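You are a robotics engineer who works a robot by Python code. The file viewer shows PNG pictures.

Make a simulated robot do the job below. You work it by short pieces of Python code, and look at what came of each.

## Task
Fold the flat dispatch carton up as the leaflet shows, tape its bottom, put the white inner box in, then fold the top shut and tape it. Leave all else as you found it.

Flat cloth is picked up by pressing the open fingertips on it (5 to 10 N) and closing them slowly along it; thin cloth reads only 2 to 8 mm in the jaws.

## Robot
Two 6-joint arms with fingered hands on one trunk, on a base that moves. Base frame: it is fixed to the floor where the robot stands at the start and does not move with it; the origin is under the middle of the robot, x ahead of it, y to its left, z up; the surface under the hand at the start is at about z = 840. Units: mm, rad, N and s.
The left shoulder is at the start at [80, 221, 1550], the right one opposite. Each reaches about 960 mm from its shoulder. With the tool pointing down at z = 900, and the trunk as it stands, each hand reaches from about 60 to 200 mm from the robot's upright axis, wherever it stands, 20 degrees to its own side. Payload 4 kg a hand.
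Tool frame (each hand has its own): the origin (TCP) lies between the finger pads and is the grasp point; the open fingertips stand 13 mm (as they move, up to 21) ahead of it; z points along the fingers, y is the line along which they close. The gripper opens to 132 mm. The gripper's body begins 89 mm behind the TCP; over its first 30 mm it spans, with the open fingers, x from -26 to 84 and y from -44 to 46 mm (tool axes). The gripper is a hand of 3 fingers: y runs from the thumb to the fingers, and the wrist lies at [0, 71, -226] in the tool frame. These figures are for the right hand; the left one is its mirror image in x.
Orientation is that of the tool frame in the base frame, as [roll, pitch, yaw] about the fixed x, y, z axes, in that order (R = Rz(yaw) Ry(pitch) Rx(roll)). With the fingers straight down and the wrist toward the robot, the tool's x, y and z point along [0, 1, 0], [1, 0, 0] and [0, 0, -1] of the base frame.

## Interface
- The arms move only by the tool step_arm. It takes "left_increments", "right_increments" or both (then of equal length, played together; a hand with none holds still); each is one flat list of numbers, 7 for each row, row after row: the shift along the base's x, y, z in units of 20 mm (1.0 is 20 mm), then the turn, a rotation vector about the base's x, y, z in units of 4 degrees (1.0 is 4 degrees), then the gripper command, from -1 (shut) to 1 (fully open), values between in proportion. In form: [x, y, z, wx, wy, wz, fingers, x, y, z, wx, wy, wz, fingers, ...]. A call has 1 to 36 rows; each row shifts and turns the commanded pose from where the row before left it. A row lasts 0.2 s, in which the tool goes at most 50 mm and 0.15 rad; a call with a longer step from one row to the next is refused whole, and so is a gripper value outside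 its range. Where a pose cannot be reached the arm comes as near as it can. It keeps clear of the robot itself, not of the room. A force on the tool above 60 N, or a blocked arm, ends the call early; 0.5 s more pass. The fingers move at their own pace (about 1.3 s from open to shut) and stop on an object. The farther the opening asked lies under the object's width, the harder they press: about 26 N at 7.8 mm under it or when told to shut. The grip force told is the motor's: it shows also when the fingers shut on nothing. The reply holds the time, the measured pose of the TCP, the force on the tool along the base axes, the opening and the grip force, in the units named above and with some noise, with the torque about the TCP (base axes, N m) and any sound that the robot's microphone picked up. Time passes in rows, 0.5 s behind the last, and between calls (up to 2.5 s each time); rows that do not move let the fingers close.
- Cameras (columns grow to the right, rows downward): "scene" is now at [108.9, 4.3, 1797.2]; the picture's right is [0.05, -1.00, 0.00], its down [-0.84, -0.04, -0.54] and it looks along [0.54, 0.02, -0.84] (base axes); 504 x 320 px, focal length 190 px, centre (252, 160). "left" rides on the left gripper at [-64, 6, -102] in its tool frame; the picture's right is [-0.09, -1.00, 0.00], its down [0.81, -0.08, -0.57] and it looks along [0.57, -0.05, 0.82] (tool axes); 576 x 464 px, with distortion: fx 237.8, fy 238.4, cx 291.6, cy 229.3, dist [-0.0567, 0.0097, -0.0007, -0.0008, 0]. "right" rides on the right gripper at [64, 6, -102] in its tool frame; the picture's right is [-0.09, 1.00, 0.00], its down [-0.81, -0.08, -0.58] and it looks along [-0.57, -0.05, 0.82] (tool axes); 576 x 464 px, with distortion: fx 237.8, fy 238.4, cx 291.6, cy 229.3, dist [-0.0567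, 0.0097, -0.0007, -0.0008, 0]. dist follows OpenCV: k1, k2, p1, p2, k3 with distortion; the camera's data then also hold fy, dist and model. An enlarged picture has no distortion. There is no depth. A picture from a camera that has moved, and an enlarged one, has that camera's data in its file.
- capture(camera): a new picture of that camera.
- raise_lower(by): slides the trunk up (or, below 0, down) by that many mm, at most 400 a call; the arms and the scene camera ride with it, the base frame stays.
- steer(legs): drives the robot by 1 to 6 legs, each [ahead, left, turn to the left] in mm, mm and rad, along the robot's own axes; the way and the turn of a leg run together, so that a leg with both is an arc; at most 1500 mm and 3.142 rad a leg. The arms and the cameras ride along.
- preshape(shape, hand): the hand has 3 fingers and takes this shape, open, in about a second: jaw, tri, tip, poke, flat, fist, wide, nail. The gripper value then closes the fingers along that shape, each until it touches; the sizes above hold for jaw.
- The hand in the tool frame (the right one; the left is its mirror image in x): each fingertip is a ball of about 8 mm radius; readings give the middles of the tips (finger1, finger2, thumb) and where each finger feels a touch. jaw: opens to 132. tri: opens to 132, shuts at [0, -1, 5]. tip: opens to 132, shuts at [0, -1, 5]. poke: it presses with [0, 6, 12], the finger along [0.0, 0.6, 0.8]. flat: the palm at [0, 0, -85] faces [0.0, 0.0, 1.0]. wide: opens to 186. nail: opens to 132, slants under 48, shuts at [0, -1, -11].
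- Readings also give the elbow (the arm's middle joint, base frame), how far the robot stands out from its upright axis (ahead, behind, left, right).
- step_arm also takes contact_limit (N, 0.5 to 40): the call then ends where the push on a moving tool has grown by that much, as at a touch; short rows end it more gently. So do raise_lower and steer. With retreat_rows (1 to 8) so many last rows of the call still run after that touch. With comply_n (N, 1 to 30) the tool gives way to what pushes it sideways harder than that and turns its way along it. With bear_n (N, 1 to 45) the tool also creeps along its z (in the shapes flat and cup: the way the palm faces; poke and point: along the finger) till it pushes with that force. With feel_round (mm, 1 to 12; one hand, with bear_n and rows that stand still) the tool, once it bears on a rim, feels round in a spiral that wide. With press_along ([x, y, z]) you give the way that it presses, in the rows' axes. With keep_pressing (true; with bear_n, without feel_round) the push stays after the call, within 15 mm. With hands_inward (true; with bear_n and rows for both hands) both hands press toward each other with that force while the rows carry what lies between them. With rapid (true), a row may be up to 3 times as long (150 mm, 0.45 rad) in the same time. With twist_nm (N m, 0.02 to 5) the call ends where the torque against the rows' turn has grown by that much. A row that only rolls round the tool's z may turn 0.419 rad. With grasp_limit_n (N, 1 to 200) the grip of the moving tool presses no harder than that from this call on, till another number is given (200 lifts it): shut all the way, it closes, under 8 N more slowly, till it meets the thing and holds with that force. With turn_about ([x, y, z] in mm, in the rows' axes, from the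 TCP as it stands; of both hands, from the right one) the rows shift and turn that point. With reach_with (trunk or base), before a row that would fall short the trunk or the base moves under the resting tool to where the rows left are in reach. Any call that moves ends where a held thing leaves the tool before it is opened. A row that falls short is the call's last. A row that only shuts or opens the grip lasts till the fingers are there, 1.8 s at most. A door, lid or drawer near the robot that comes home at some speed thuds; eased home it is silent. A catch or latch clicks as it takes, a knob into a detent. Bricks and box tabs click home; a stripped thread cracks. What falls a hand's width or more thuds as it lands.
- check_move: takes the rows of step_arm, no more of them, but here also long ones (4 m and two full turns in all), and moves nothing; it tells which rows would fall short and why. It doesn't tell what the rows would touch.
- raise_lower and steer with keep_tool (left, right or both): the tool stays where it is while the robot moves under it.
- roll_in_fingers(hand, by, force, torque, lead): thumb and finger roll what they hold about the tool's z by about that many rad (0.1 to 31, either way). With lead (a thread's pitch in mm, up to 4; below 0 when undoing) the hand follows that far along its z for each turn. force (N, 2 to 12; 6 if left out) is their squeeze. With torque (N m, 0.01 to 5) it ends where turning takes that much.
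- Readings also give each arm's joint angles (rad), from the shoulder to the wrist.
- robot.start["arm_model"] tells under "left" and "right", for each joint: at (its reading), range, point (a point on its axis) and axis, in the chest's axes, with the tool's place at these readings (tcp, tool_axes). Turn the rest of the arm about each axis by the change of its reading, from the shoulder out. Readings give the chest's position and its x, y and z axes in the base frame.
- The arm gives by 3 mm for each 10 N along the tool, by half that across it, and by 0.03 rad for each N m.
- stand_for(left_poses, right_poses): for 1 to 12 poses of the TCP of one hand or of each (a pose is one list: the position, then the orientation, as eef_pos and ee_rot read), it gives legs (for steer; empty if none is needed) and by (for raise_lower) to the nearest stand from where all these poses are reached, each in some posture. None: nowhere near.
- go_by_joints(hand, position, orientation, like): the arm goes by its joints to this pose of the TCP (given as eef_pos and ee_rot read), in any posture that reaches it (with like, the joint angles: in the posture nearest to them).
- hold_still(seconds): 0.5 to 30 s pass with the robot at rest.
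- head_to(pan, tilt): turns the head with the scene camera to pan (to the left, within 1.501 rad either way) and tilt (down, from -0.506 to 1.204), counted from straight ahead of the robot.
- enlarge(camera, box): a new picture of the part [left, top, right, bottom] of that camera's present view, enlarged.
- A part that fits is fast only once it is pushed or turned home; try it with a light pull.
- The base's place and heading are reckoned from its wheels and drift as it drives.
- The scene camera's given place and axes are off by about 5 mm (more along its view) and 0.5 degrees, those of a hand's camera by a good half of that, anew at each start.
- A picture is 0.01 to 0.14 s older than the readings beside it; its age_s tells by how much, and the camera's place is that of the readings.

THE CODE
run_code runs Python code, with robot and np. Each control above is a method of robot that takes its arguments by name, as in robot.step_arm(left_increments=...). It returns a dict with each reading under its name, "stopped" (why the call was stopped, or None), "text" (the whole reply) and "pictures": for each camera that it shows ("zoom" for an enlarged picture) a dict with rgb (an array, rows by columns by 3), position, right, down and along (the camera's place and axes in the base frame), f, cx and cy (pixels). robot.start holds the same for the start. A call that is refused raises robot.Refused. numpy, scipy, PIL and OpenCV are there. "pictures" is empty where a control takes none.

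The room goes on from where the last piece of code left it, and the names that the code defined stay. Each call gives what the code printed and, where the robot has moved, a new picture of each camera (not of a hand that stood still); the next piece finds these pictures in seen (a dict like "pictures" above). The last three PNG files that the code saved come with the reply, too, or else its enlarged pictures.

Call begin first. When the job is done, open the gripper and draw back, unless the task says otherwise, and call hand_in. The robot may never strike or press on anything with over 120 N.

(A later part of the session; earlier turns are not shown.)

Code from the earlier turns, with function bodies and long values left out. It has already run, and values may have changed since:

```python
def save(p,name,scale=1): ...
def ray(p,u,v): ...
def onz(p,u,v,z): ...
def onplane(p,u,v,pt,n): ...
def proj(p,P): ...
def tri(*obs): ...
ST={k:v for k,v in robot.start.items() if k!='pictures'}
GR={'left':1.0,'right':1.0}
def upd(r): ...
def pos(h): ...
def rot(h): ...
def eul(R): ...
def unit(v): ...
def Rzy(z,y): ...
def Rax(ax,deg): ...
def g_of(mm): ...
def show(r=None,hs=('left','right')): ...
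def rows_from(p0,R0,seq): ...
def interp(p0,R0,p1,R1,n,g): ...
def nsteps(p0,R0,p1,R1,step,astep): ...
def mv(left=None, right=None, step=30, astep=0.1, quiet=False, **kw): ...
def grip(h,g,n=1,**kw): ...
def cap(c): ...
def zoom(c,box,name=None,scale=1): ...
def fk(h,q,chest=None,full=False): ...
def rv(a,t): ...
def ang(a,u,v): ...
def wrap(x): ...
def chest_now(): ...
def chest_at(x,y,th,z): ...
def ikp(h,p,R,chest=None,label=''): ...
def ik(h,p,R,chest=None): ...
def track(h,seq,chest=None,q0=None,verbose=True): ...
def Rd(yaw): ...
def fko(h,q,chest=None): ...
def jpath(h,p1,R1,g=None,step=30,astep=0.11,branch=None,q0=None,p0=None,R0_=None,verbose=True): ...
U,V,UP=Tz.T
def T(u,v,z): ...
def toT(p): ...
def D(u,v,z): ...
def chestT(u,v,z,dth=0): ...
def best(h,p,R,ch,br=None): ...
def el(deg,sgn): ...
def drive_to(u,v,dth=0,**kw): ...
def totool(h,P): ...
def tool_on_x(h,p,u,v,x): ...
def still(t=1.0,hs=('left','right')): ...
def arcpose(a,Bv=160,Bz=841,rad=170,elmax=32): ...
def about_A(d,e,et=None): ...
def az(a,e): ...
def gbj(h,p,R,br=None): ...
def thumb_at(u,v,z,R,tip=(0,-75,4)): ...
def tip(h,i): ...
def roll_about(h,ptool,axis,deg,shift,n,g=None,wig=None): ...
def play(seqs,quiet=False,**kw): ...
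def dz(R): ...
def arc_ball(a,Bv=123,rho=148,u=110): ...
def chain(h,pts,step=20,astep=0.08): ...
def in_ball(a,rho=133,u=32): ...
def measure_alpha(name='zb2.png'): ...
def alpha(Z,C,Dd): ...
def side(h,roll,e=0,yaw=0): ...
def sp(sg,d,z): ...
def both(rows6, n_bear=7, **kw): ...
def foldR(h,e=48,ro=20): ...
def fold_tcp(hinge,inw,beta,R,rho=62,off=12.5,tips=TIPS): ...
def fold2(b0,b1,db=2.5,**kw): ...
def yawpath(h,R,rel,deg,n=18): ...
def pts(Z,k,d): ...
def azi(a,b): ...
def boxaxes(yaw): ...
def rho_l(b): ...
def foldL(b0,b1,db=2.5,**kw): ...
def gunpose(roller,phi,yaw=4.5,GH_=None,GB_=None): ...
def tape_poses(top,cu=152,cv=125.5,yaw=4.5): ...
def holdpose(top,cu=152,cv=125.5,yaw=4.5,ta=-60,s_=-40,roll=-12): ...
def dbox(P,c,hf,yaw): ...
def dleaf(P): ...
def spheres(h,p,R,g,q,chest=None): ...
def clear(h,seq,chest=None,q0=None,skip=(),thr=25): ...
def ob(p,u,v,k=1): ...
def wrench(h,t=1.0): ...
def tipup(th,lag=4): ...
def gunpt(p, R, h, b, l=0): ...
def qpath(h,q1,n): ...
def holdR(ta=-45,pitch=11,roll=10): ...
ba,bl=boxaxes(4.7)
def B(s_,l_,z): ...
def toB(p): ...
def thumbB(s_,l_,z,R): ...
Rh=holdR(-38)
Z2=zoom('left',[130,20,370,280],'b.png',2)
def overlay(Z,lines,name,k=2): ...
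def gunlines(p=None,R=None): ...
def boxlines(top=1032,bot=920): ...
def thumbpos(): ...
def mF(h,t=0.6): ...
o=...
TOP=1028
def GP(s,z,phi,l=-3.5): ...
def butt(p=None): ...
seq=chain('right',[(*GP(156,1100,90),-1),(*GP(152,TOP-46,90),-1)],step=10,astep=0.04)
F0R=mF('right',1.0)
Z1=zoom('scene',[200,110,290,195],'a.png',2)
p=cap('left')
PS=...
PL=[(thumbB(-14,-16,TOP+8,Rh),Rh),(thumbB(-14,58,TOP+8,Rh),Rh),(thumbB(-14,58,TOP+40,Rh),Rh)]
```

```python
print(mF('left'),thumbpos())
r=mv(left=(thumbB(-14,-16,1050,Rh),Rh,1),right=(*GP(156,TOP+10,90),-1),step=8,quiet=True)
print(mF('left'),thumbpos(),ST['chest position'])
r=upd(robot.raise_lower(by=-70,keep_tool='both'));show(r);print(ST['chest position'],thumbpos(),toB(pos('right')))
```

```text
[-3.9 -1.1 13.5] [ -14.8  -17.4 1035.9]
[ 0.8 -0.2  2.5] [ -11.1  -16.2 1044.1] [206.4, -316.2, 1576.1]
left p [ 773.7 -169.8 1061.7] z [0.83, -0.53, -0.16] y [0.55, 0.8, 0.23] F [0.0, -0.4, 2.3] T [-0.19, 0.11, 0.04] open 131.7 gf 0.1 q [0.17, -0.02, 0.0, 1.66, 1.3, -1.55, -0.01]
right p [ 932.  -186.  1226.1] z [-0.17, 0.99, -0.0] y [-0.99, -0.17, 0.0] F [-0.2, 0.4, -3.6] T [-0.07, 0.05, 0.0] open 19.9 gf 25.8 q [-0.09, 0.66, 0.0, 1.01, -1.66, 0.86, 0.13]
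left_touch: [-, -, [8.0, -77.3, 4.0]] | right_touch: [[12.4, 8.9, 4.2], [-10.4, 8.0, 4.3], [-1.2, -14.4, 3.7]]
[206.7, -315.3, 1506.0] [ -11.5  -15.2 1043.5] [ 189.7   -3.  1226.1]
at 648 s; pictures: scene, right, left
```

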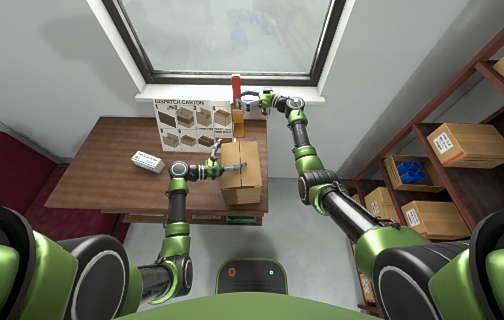

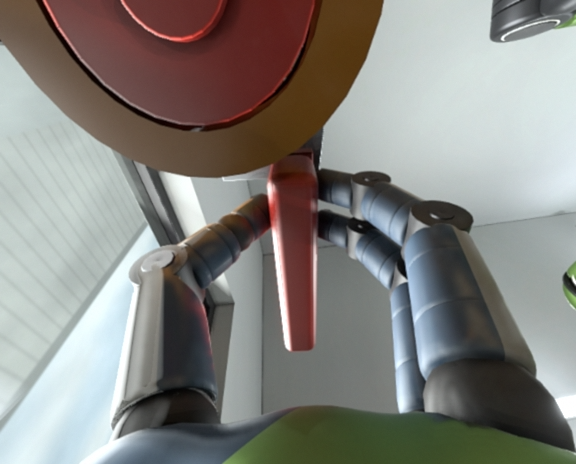

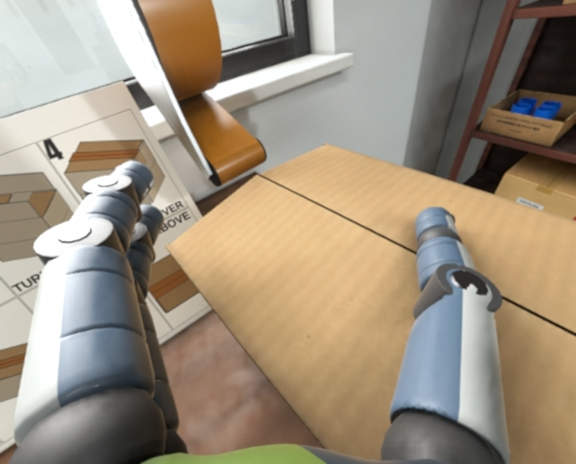

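```python
CMD={}
def sync(*hs):
    for h in hs or ('left','right'): CMD[h]=(pos(h).copy(),rot(h).copy())
def chainc(h,pts,step=10,astep=0.04):
    p,R=CMD[h];seq=[]
    for t in pts:
        t=list(t)+[None]*(3-len(t));p1=p if t[0] is None else np.array(t[0],float);R1=R if t[1] is None else t[1];g=GR[h] if t[2] is None else t[2]
        seq+=interp(p,R,p1,R1,nsteps(p,R,p1,R1,step,astep),g);p,R=p1,R1
    return seq
def playc(seqs,**kw):
    n=max(len(s) for s in seqs.values())
    for h in seqs: seqs[h]=seqs[h]+[seqs[h][-1]]*(n-len(seqs[h]))
    for i in range(0,n,36):
        a={}
        for h,s in seqs.items():
            a[h+'_increments']=rows_from(*CMD[h],s[i:i+36]);CMD[h]=s[min(i+35,n-1)][:2];GR[h]=s[min(i+35,n-1)][2]
        r=upd(robot.step_arm(**a,**kw))
        bad=[l for l in r['text'].split('\n') if 'out of reach' in l or 'sound' in l.lower() or 'heard' in l.lower() or 'microph' in l.lower()]
        if bad: print('!!',bad)
        if r['stopped']: print('STOPPED',r['stopped']);sync();break
    return r
def go(h,*pts,step=10,astep=0.04,**kw): return playc({h:chainc(h,pts,step,astep)},**kw)
def rel(h,d,step=4): return go(h,(CMD[h][0]+np.array(d),None),step=step)
def mF2(t=0.6):
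    r=upd(robot.hold_still(seconds=t));
    return [np.array([f@ba,f@bl,f[2]]).round(1) for f in (np.array(r.get(h+'_mean force',r[h+'_wrist_force'])) for h in ('left','right'))]
sync()
playc({'left':chainc('left',[(thumbB(-14,-16,1035,Rh),Rh)],step=3)})
for k in range(4):
    FL,FR=mF2();print(FL,thumbpos())
    if FL[2]>10.5:break
    rel('left',-UP*1.5)
go('right',GP(150,TOP-48,90))
print(mF2(1.0),butt(),toB(gunpt(pos('right'),rot('right'),0,0)))
Z1=zoom('scene',[195,95,295,195],'a.png',2)
p=cap('left');save(p,'b.png',2)
```

```text
[2.2 0.  5. ] [ -12.7  -15.9 1037.8]
[1.6 0.1 6.9] [ -13.8  -16.4 1036.5]
[-0.1  0.4  8.3] [ -13.9  -15.6 1037. ]
[ 0.6 -1.  10.4] [ -14.3  -15.6 1035.6]
[array([ 0.8,  1.1, 13.1]), array([-0.4, -0. , -4.2])] (np.float64(302.1), 350, np.float64(296.6)) [154.8  -0.4 980.9]
at 657 s; pictures: scene, right, left, a.png, b.png
```

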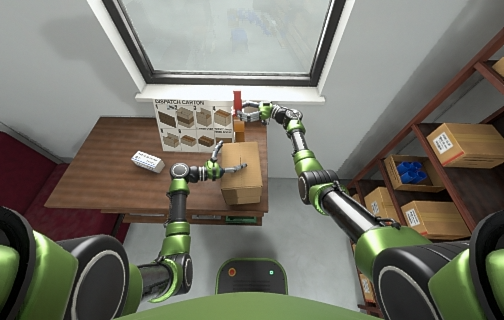

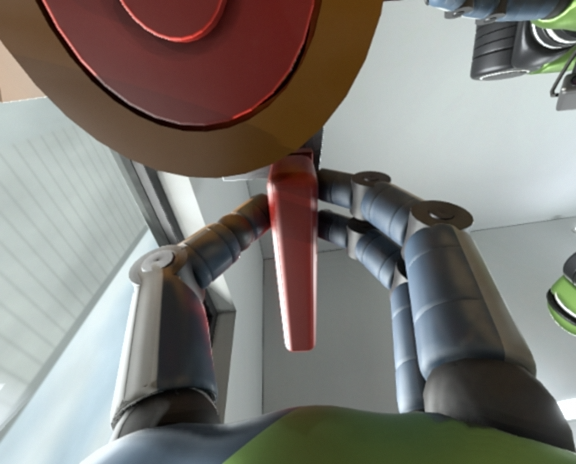

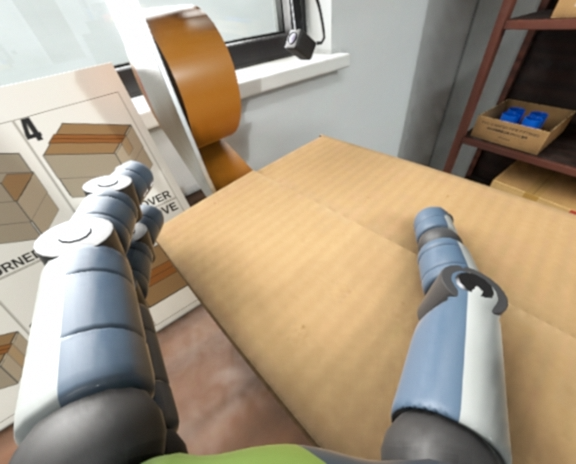

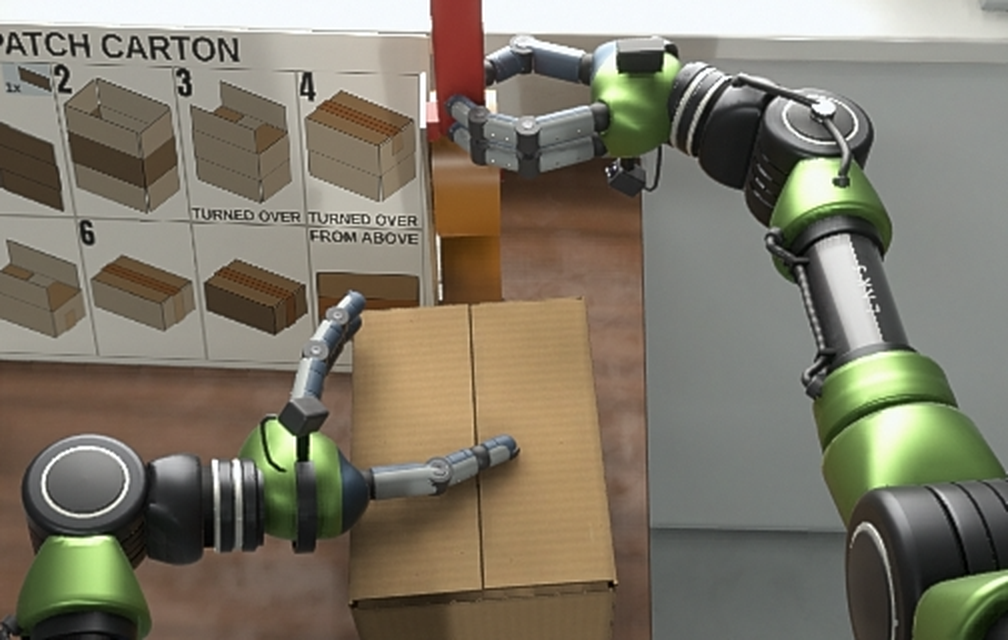

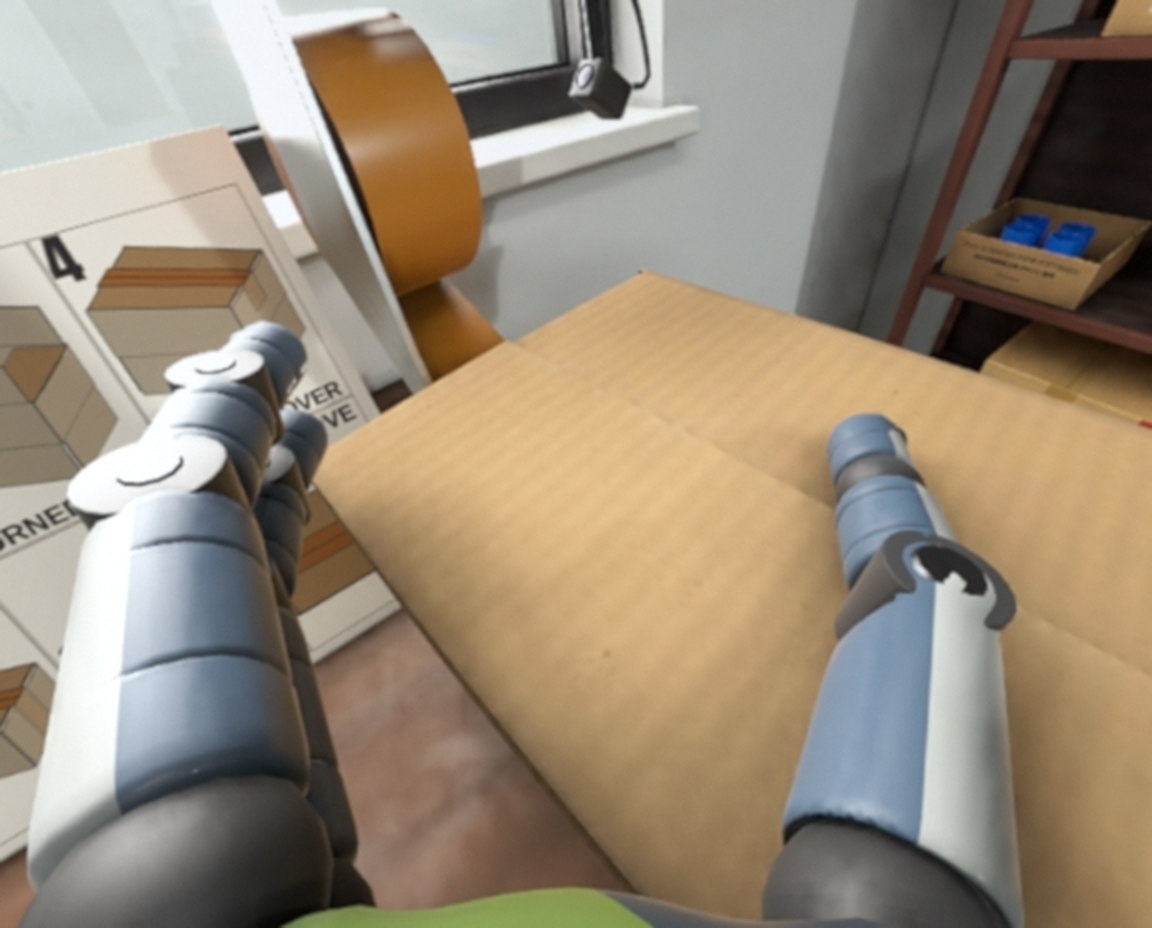

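```python
def GPd(s,z,phi,d,l=-3.5): return GP(s,z,phi,l)[0],GP(s,z,phi+d,l)[1]
def rep(tag=''):
    FL,FR=mF2(0.7);Tq=np.array(ST['right_ft_torque'])
    print(tag,'FL',FL,'FR',FR,'Tl %.2f'%(Tq@bl),'butt',[float(x) for x in butt()],'open',ST['right_opening'],'virt',toB(gunpt(pos('right'),rot('right'),0,0)))
for s_,d in ((142,0),(137,0),(137,3),(137,6),(137,9)):
    go('right',GPd(s_,TOP-48,94,d),step=4,astep=0.025);rep((s_,d))
Z1=zoom('scene',[195,95,295,195],'a.png',2)
p=cap('left');save(p,'b.png',2)
```

```text
(142, 0) FL [ 0.6  0.7 12.9] FR [-0.  -0.4 -3.7] Tl 0.10 butt [303.3, 350.0, 297.2] open 19.9 virt [147.1   2.2 979.5]
(137, 0) FL [ 0.7  0.7 13.1] FR [ 0.5 -0.  -3.9] Tl 0.01 butt [304.6, 349.0, 297.5] open 19.9 virt [143.1   1.4 979. ]
(137, 3) FL [ 0.6  0.8 12.9] FR [ 1.2  0.3 -4.2] Tl -0.16 butt [310.2, 349.0, 298.3] open 19.9 virt [134.2   1.8 979. ]
(137, 6) FL [ 0.5  0.5 12.8] FR [ 2.1 -0.1 -4.4] Tl -0.30 butt [316.5, 349.0, 298.9] open 19.9 virt [124.7   0.3 984.3]
(137, 9) FL [ 0.   1.  12.7] FR [ 2.4  0.2 -3.8] Tl -0.42 butt [324.6, 348.0, 300.6] open 20.2 virt [115.8   2.1 987.9]
at 666 s; pictures: scene, right, a.png, b.png
```

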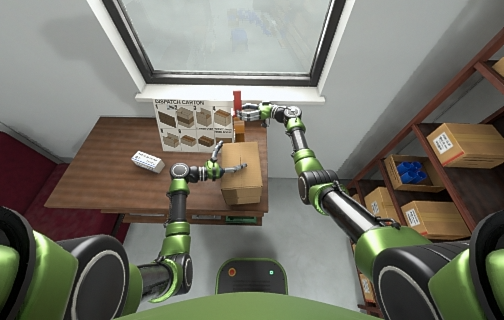

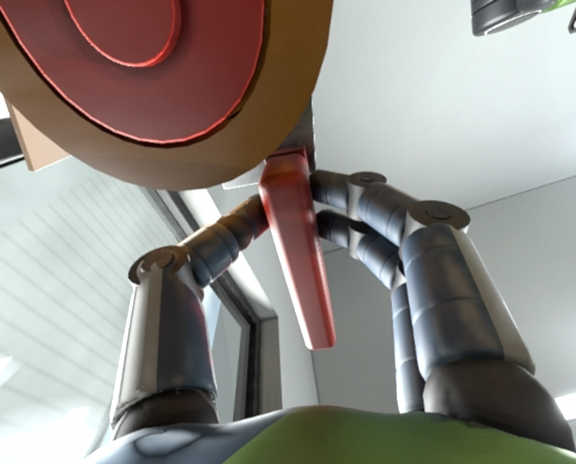

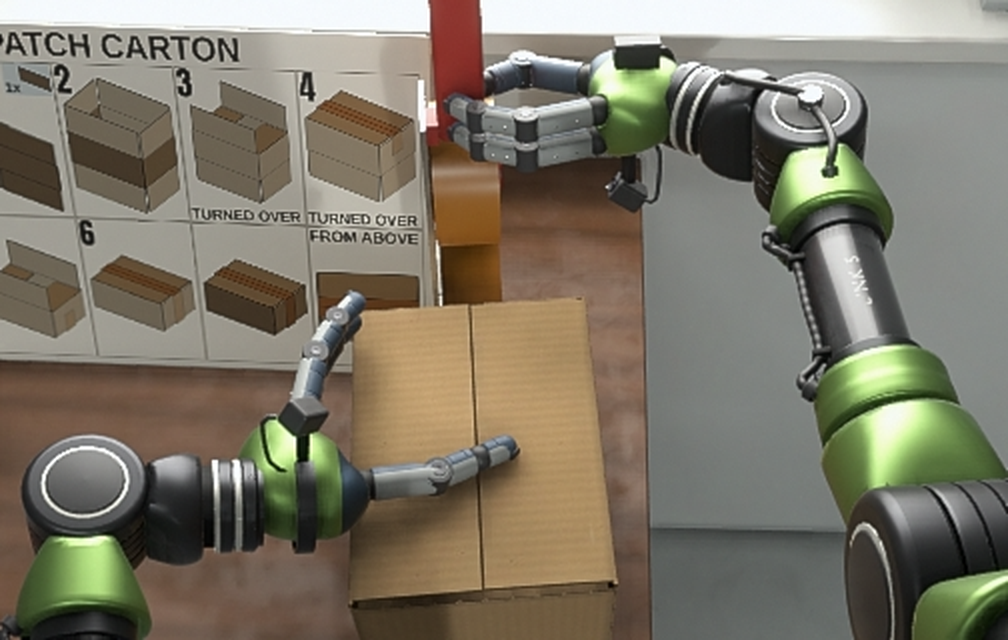

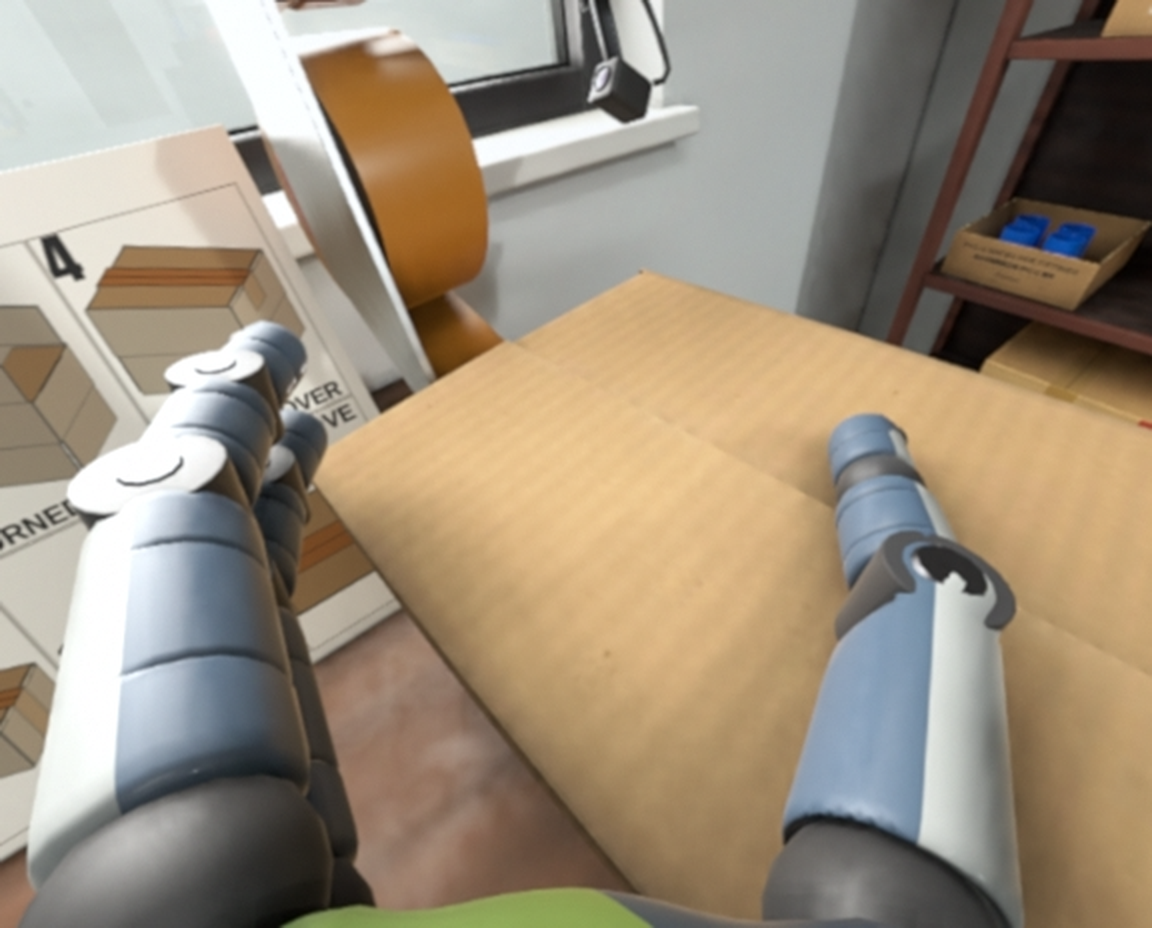

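```python
go('right',GPd(137,TOP-48,94,12),step=4,astep=0.025);rep('d12')
for dz in (-44,-38,-30):
    go('right',GPd(137,TOP+dz,94,12),step=3,astep=0.025);rep(dz)
Z1=zoom('scene',[215,105,275,160],'a.png',2)
p=cap('left');save(p,'b.png',2)
```

```text
d12 FL [ 0.4  0.7 13.2] FR [ 3.   0.4 -3.9] Tl -0.48 butt [333.7, 345.0, 305.9] open 20.2 virt [107.6   0.1 991.1]
-44 FL [ 0.5 -0.  12.9] FR [ 2.9 -0.2 -4.3] Tl -0.47 butt [333.0, 345.0, 304.8] open 20.3 virt [107.3   1.2 996.3]
-38 FL [-0.1  0.4 13.3] FR [ 3.2 -0.1 -4.6] Tl -0.51 butt [332.9, 346.0, 304.2] open 20.2 virt [ 106.4    0.7 1001.1]
-30 FL [ 0.5 -0.5 12.4] FR [ 3.2 -0.  -4.4] Tl -0.42 butt [332.6, 346.0, 303.4] open 20.1 virt [ 107.8    1.6 1008.7]
at 673 s; pictures: scene, right, a.png, b.png
```

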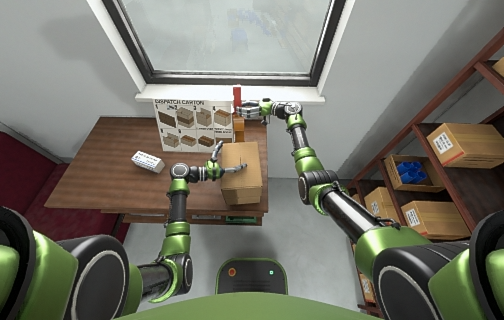

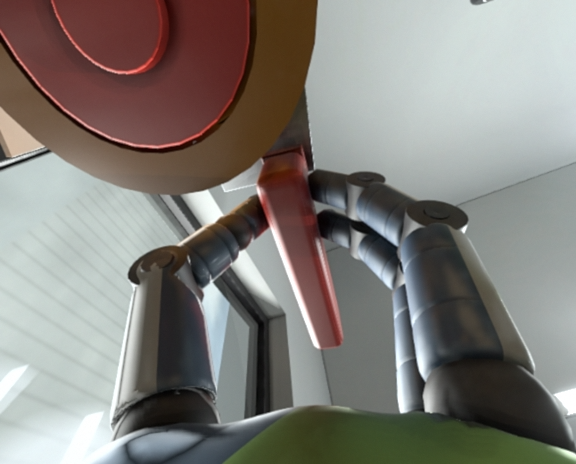

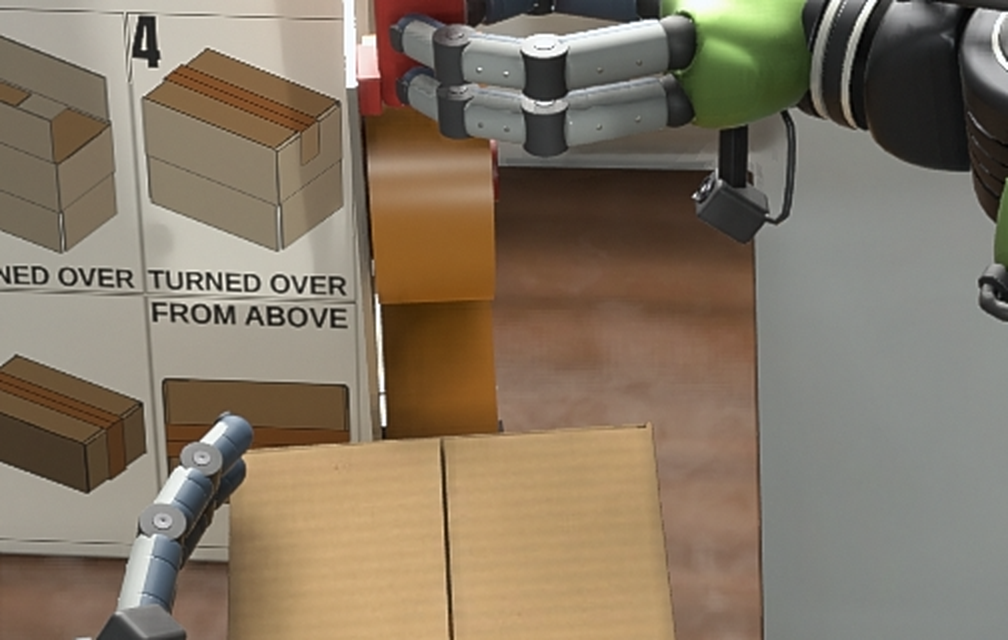

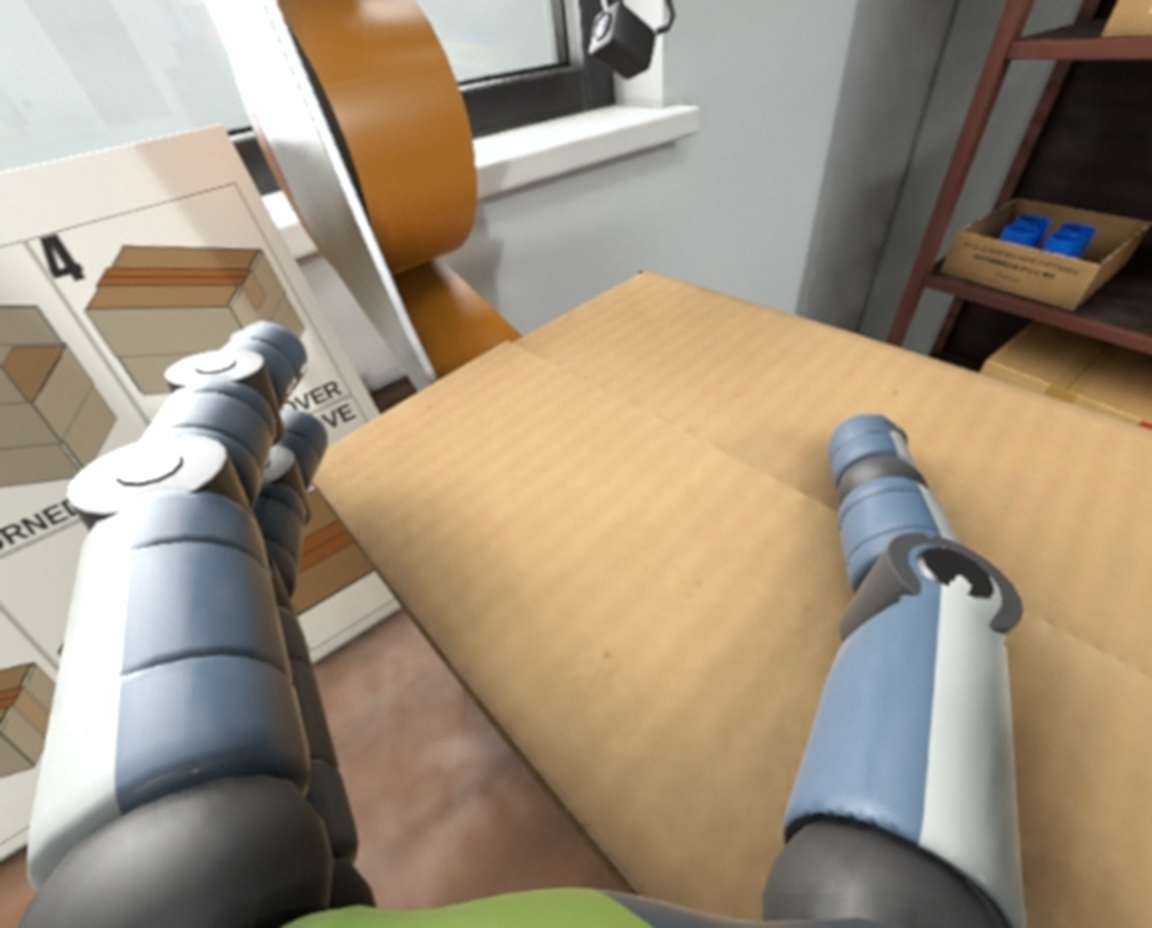

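```python
p_,R_=np.array([917.8,-186.3,1295.7]),gunpose(T(290,137,1110),92)[1]
def togun(X,p,R): 
    d=R.T@(X-p);return np.array([187.5-d[0],33.5-d[1],d[2]]).round(1)
for n,uv,l_ in (('plate tip front in',(478,438),33),('plate front top in',(301,0),33),('plate front mid',(378,190),33),('plate tip bottom',(463,458),36),('plate back',(412,388),36),('plate back2',(275,190),36),('plate back3',(152,0),36),('roller L bottom',(495,484),31.5),('roller L front',(503,455),31.5),('roller L top',(465,385),31.5),('roller R front',(659,385),-23.5),('roller R top',(628,332),-23.5),('tape R up',(440,170),-20)):
    o,d=ray(Z2,uv[0]/2,uv[1]/2);n_=R_[:,2];t=((p_+n_*l_-o)@n_)/(d@n_);print(n,togun(o+t*d,p_,R_))
```

```text
plate tip front in [ 4.3  3.  33. ]
plate front top in [89.9 14.4 33. ]
plate front mid [58.5 10.1 33. ]
plate tip bottom [-1.4 10.  36. ]
plate back [14.3 26.9 36. ]
plate back2 [58.5 68.4 36. ]
plate back3 [98.4 99.5 36. ]
roller L bottom [-9.7  5.9 31.5]
roller L front [ 0.9 -5.1 31.5]
roller L top [17.2  3.3 31.5]
roller R front [ -0.1  -2.5 -23.5]
roller R top [ 13.2   7.6 -23.5]
tape R up [ 52.6  85.8 -20. ]
at 673 s; pictures: none, as the robot has not moved
```

```python
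go('right',GPd(137,TOP-8,94,12),step=4,astep=0.025);rep('-8')
go('right',GPd(138,TOP-5,94,1),step=3,astep=0.03);rep('ease')
go('right',GPd(139,TOP+21,94,0),step=4,astep=0.03);rep('+21')
Z1=zoom('scene',[215,115,265,155],'a.png',2)
Z2=zoom('left',[170,90,330,220],'b.png',2)
```

```text
-8 FL [ 0.   0.1 13. ] FR [ 2.9  0.1 -4.5] Tl -0.47 butt [331.6, 348.0, 302.7] open 20.0 virt [ 107.8    1.2 1031. ]
ease FL [ 0.   0.1 12.6] FR [ 0.1  0.3 -4.1] Tl 0.06 butt [314.7, 354.0, 300.7] open 20.6 virt [ 139.4    2.  1024.3]
+21 FL [ 0.7  0.4 12.6] FR [-0.   0.2 -4.3] Tl 0.07 butt [314.2, 353.0, 300.8] open 19.9 virt [ 145.     1.3 1050.5]
at 681 s; pictures: scene, right, a.png, b.png
```

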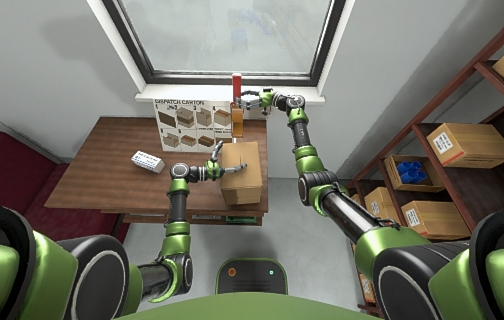

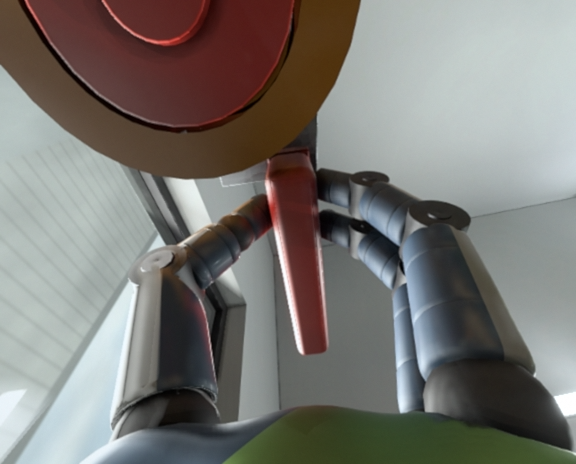

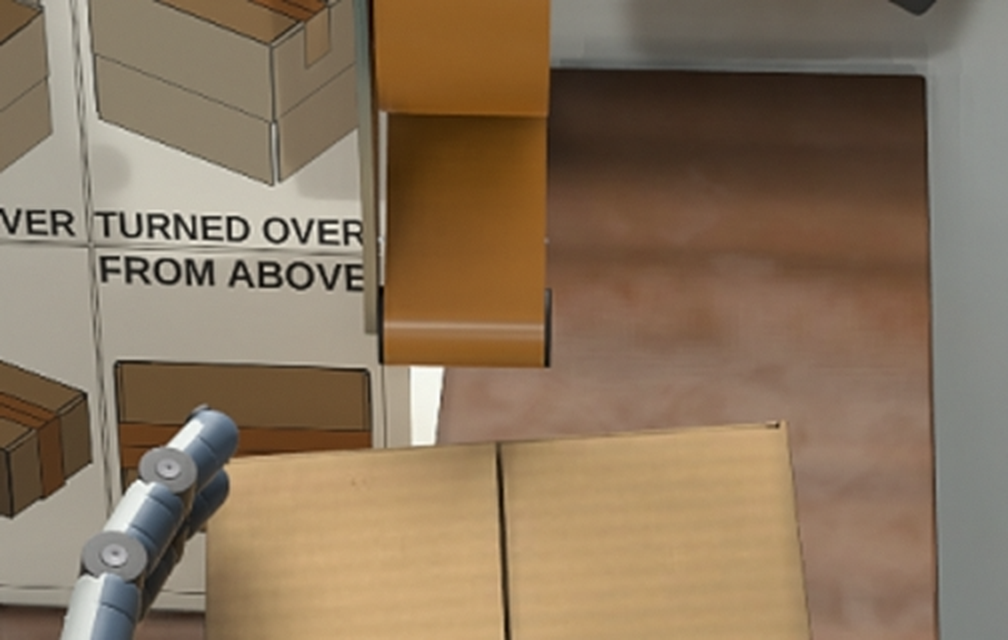

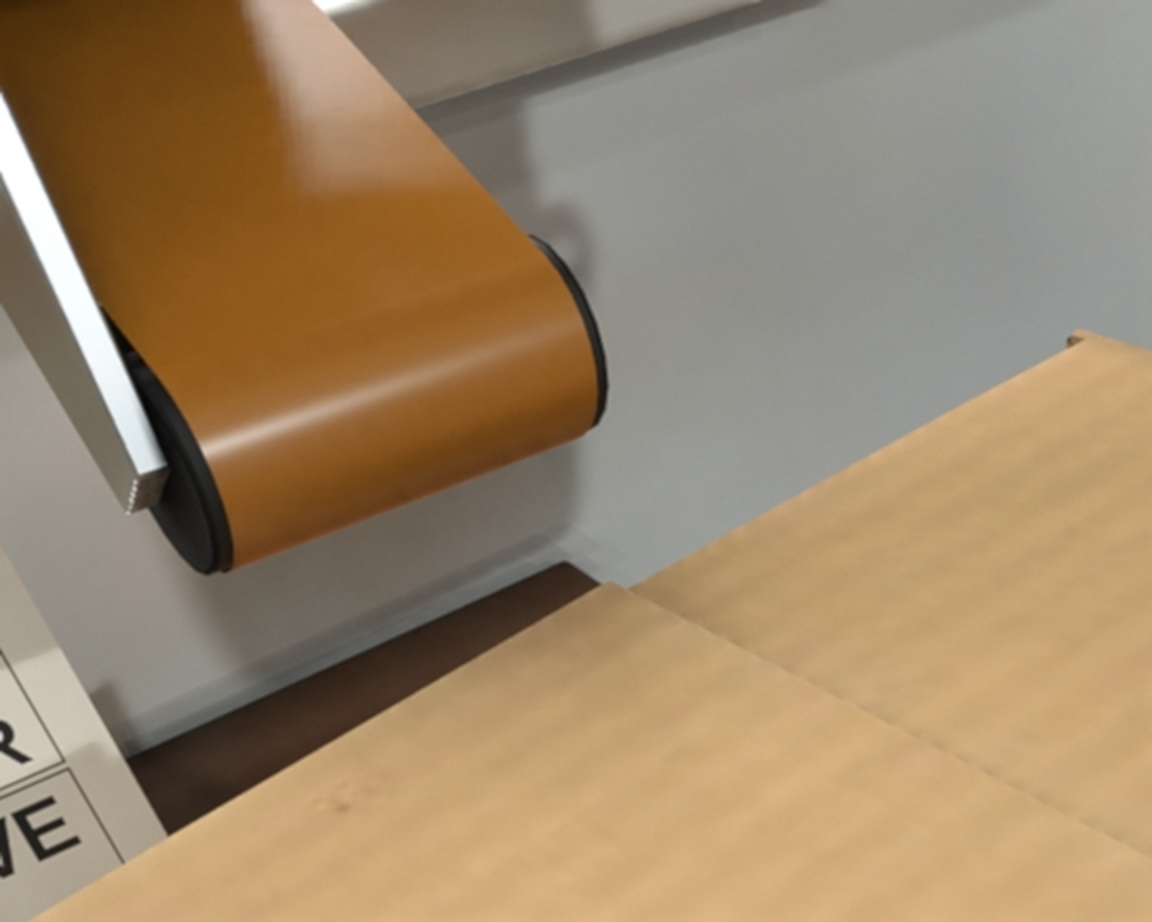

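```python
def fitroller(obs,p,R,x0=(0,0,4,0,0)):
    # obs: list of (pic,(u,v),l_end): points on silhouette of end circles (radius 12)
    from scipy.optimize import least_squares
    def res(x):
        c=p+R@np.array([187.5-x[0],33.5-x[1],x[2]]);ax=R@np.array([x[3],x[4],1.]);ax/=np.linalg.norm(ax);e=[]
        for Z,uv,le in obs:
            o,d=ray(Z,uv[0]/2,uv[1]/2)
            a_=np.cross(ax,R[:,0]);a_/=np.linalg.norm(a_);b_=np.cross(ax,a_);t=np.linspace(0,2*np.pi,360)
            P=c+ax*le+12*(np.outer(np.cos(t),a_)+np.outer(np.sin(t),b_))-o
            e.append(np.min(np.linalg.norm(P-np.outer(P@d,d),axis=1)))
        return np.r_[e,x[3]*10,x[4]*10]
    s=least_squares(res,x0,diff_step=None,x_scale=[1,1,1,.02,.02]);return s.x,s.fun
obs=[(Z2,(213,573),27.5),(Z2,(215,500),27.5),(Z2,(190,430),27.5),(Z2,(150,372),27.5),(Z2,(160,525),27.5),(Z2,(600,420),-27.5),(Z2,(607,375),-27.5),(Z2,(585,295),-27.5),(Z2,(535,236),-27.5),(Z1,(381,365),27.5),(Z1,(549,366),-27.5),(Z1,(550,289),-27.5),(Z1,(382,288),27.5)]
x,e=fitroller(obs,pos('right'),rot('right'),(0,15,4,0,0));print(x.round(2),e.round(1))
c=pos('right')+rot('right')@np.array([187.5-x[0],33.5-x[1],x[2]]);print(toB(c),toB(CMD['right'][0]),toB(pos('right')))
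```

```text
[-2.   9.7 11.3  0.  -0.1] [ 1.6  0.4  0.8  1.5  3.9  2.6  1.9  3.4  2.6  2.8  0.6  0.6  2.   0.2 -1.3]
[ 149.6    8.7 1048.2] [ 185.5   -3.5 1233.7] [ 186.8   -2.5 1235.5]
at 681 s; pictures: none, as the robot has not moved
```

```python
GA={'a':4.2,'b':1.5,'l':-3.0}
def GQ(s,z,phi,d=0,l=0):
    p,R=gunpose(B(s,l-3.5+GA['l'],z),phi,4.7)
    # gun is turned in the hand: turn the hand to make up for it
    R=R@Rax(np.array([0,0,1.]),GA['a']+d)@Rax(np.array([0,1.,0]),GA['b'])
    return p,R
# sign checks
p,R=GQ(0,1000,90);p0,R0=gunpose(B(0,-3.5-3,1000),90,4.7);print(toB(p+R@np.array([187.5,33.5,0])),toB(p0+R0@np.array([187.5,33.5,0])))
```

```text
[ -13.6  -11.4 1003. ] [  -0.    -6.5 1000. ]
at 681 s; pictures: none, as the robot has not moved
```

```python
go('right',GQ(135,TOP+24,88),GQ(112,TOP+22,82),step=5,astep=0.03);rep('hover')
FR0=mF2(1.0)[1]
dz=16
while dz>4:
    go('right',GQ(112,TOP+dz,82),step=2,astep=0.03);FL,FR=mF2(0.5);print(dz,FL,FR-FR0)
    if FR[2]-FR0[2]>1.2:break
    dz-=1.5
rep()
Z1=zoom('scene',[215,120,265,160],'a.png',2)
Z2=zoom('left',[170,70,360,240],'b.png',2)
```

```text
hover FL [-0.1  0.3 13. ] FR [-0.3 -0.4 -4.4] Tl 0.09 butt [310.2, 354.0, 299.4] open 19.9 virt [ 103.    -6.1 1052.8]
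16 [ 0.7 -0.2 12.6] [0.3 0.  0. ]
14.5 [ 0.4 -0.2 12.3] [ 0.6 -0.7  1.8]
 FL [ 0.2  0.3 12.2] FR [ 0.2 -0.1 -2.7] Tl 0.13 butt [310.4, 354.0, 299.1] open 20.4 virt [ 103.    -6.7 1044.5]
at 689 s; pictures: scene, right, a.png, b.png
```

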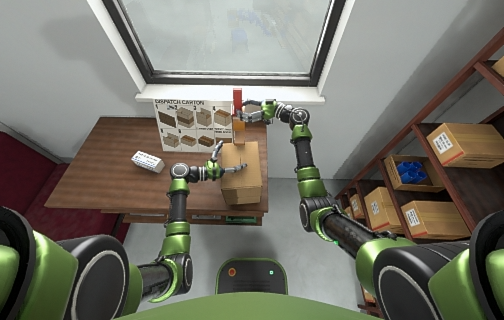

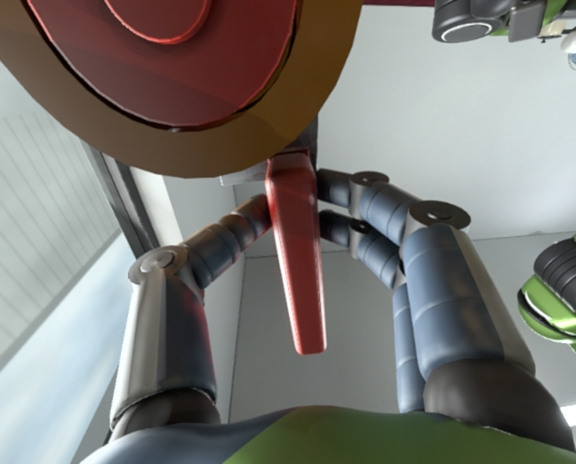

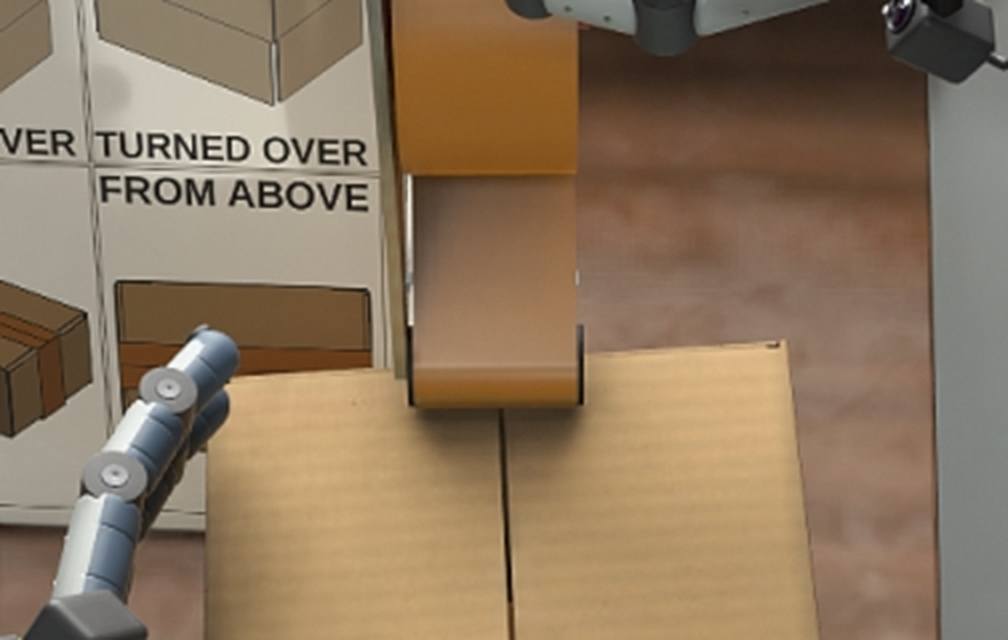

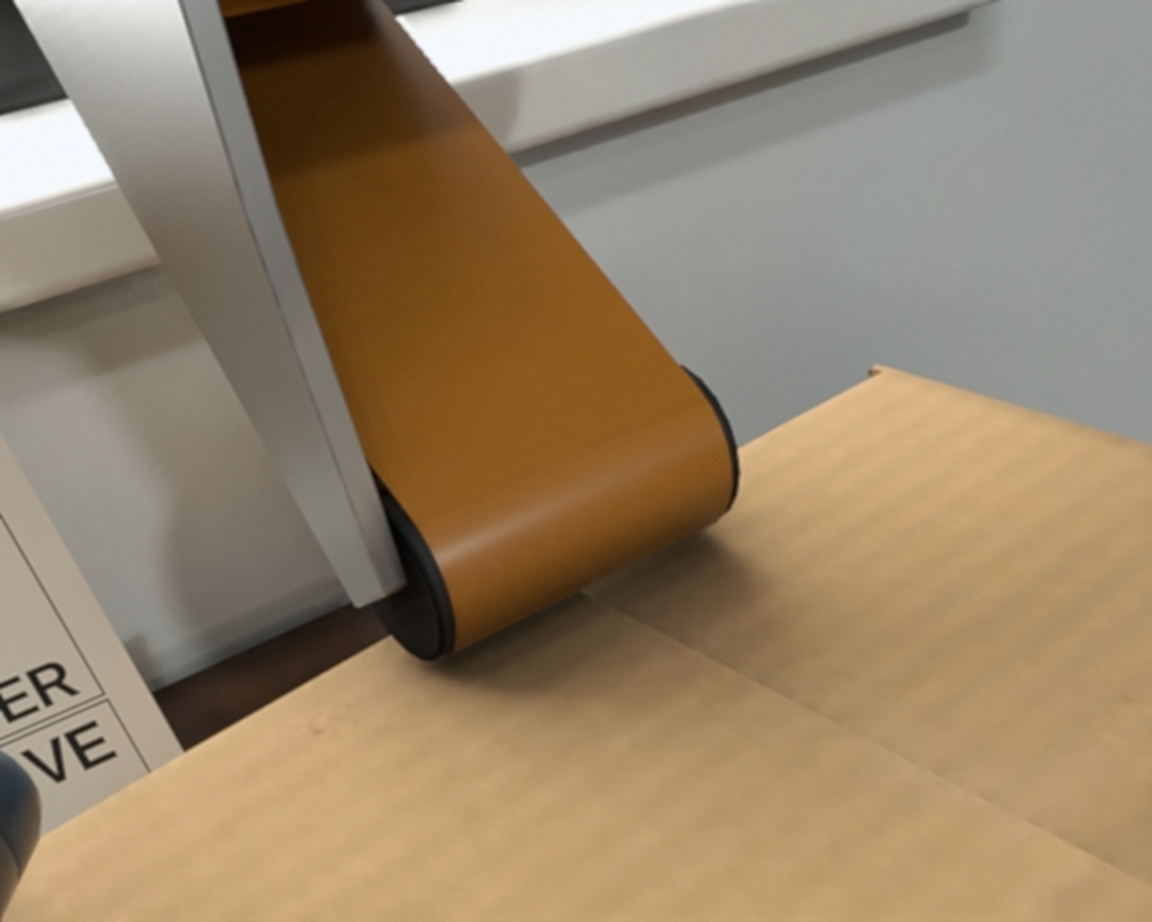

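```python
def press_to(N,s,phi,dz0,d=0,tol=0.5,k=1.6):
    dz=dz0
    for i in range(8):
        go('right',GQ(s,TOP+dz,phi,d),step=2,astep=0.03);FL,FR=mF2(0.5);n=FR[2]-FR0[2]
        if abs(n-N)<tol:break
        dz-=np.clip((N-n)/k,-1.5,1.5)
    print('dz',round(dz,1),'FL',FL,'FR',(FR-FR0).round(1));return dz
dz=press_to(3,112,82,14)
go('right',GQ(106,TOP+dz,82),step=2);rep('rolled')
go('right',GQ(103,TOP+dz+16,82),step=3);rep('lifted')
Z1=zoom('scene',[215,120,265,160],'a.png',2)
Z2=zoom('left',[170,50,360,220],'b.png',2)
```

```text
!! ['heard: rip']
dz 10.9 FL [-0.2  0.  12.2] FR [ 0.5 -0.1  0.9]
rolled FL [ 1.1  0.3 12.4] FR [ 0.7 -0.4  1. ] Tl 0.09 butt [309.3, 353.0, 297.7] open 19.5 virt [  96.4   -7.3 1040.6]
lifted FL [ 0.5 -0.1 12.1] FR [ 0.2 -0.3 -4.4] Tl 0.11 butt [308.4, 351.0, 297.6] open 19.5 virt [  92.4   -8.2 1058.3]
at 702 s; pictures: scene, right, a.png, b.png
```

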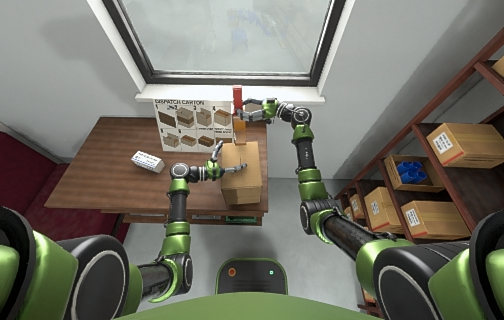

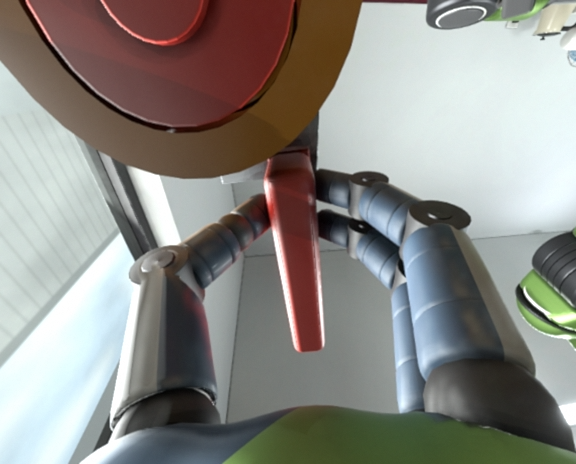

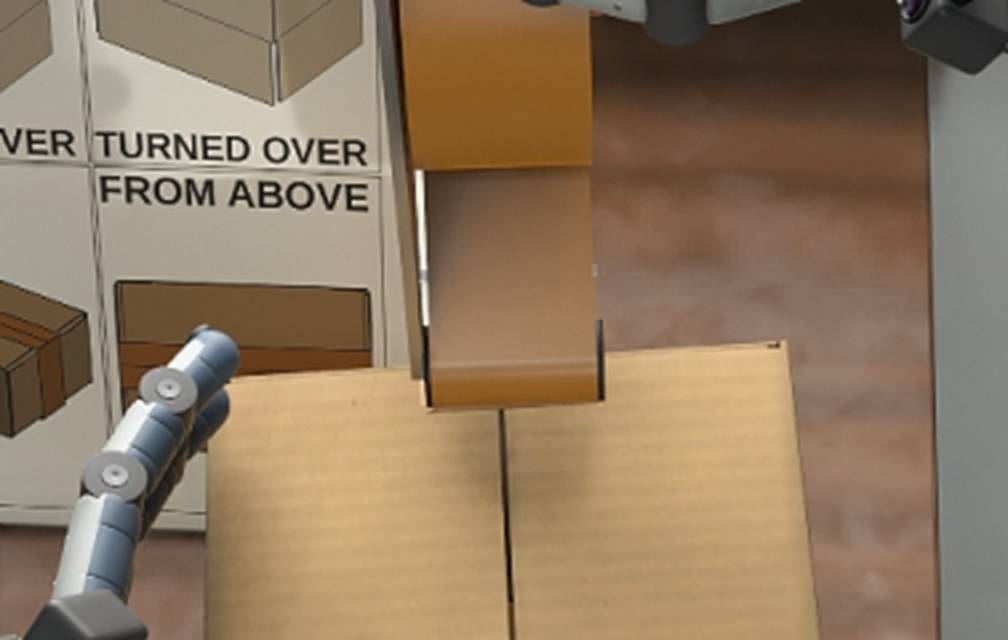

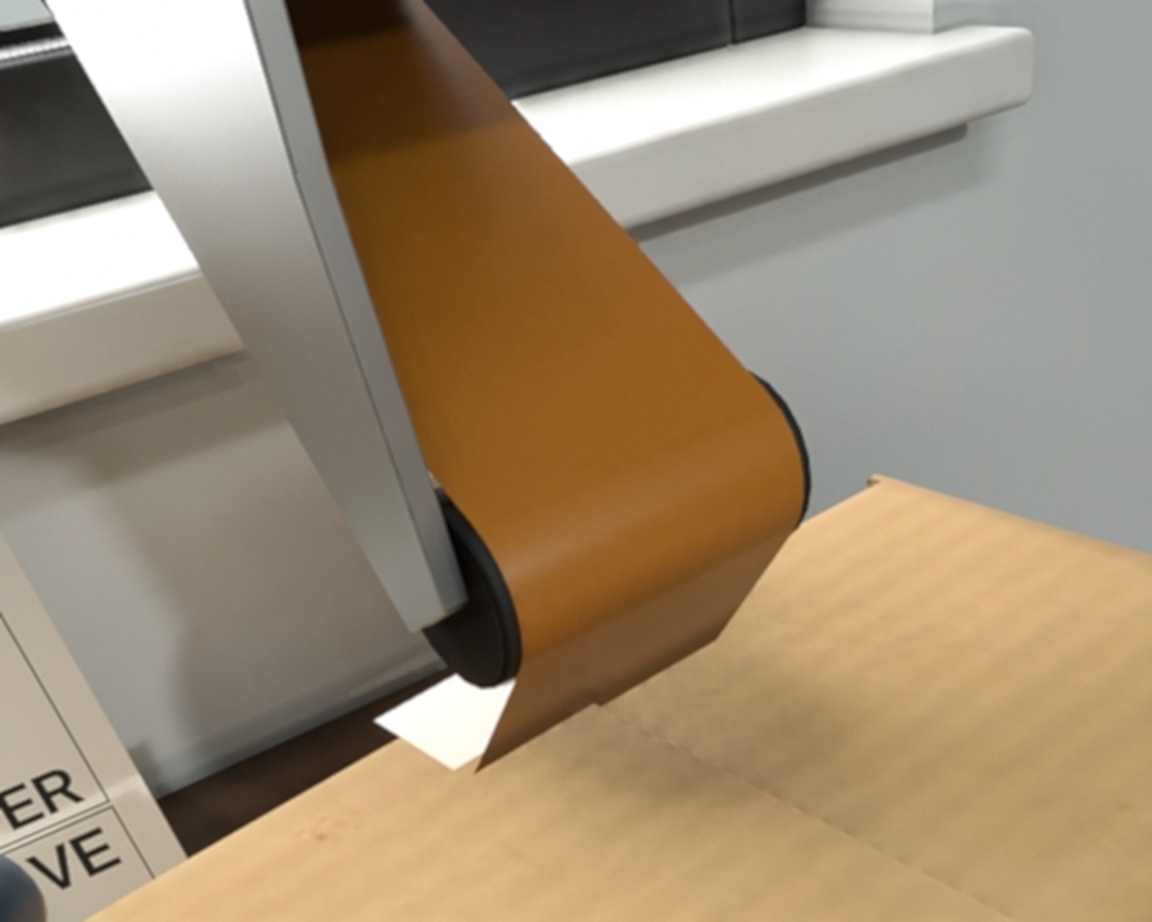

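```python
def mF2(t=0.6):
    r=upd(robot.hold_still(seconds=t))
    bad=[l for l in r['text'].split('\n') if 'heard' in l.lower()]
    if bad: print('!! (still)',bad)
    return [np.array([f@ba,f@bl,f[2]]).round(1) for f in (np.array(r.get(h+'_mean force',r[h+'_wrist_force'])) for h in ('left','right'))]
GA.update(a=3.0,b=0.5,l=-1.5)
go('right',GQ(98,TOP+22,55,-3.5),step=8,astep=0.04);rep('leaned')
go('right',GQ(92,TOP+14.5,55,-2),step=2,astep=0.02);rep('down')
go('right',GQ(75,TOP+14.5,55,-2),step=3,astep=0.02);rep('rolled')
Z1=zoom('scene',[215,120,265,160],'a.png',2)
Z2=zoom('left',[170,70,400,250],'b.png',2)
```

```text
leaned FL [-0.   0.4 12.8] FR [ 0.  -0.2 -3.9] Tl 0.19 butt [300.5, 350.0, 295.2] open 19.5 virt [ 103.3   -4.8 1054.7]
down FL [ 0.7 -0.1 12.4] FR [-0.2  0.3 -4. ] Tl 0.25 butt [300.7, 350.0, 294.6] open 19.5 virt [  92.7   -2.2 1047.3]
rolled FL [ 0.3 -0.  12.4] FR [ 0.2 -0.2 -3.6] Tl 0.18 butt [301.2, 349.0, 295.2] open 19.4 virt [  76.9   -2.1 1046.7]
at 711 s; pictures: scene, right, a.png, b.png
```

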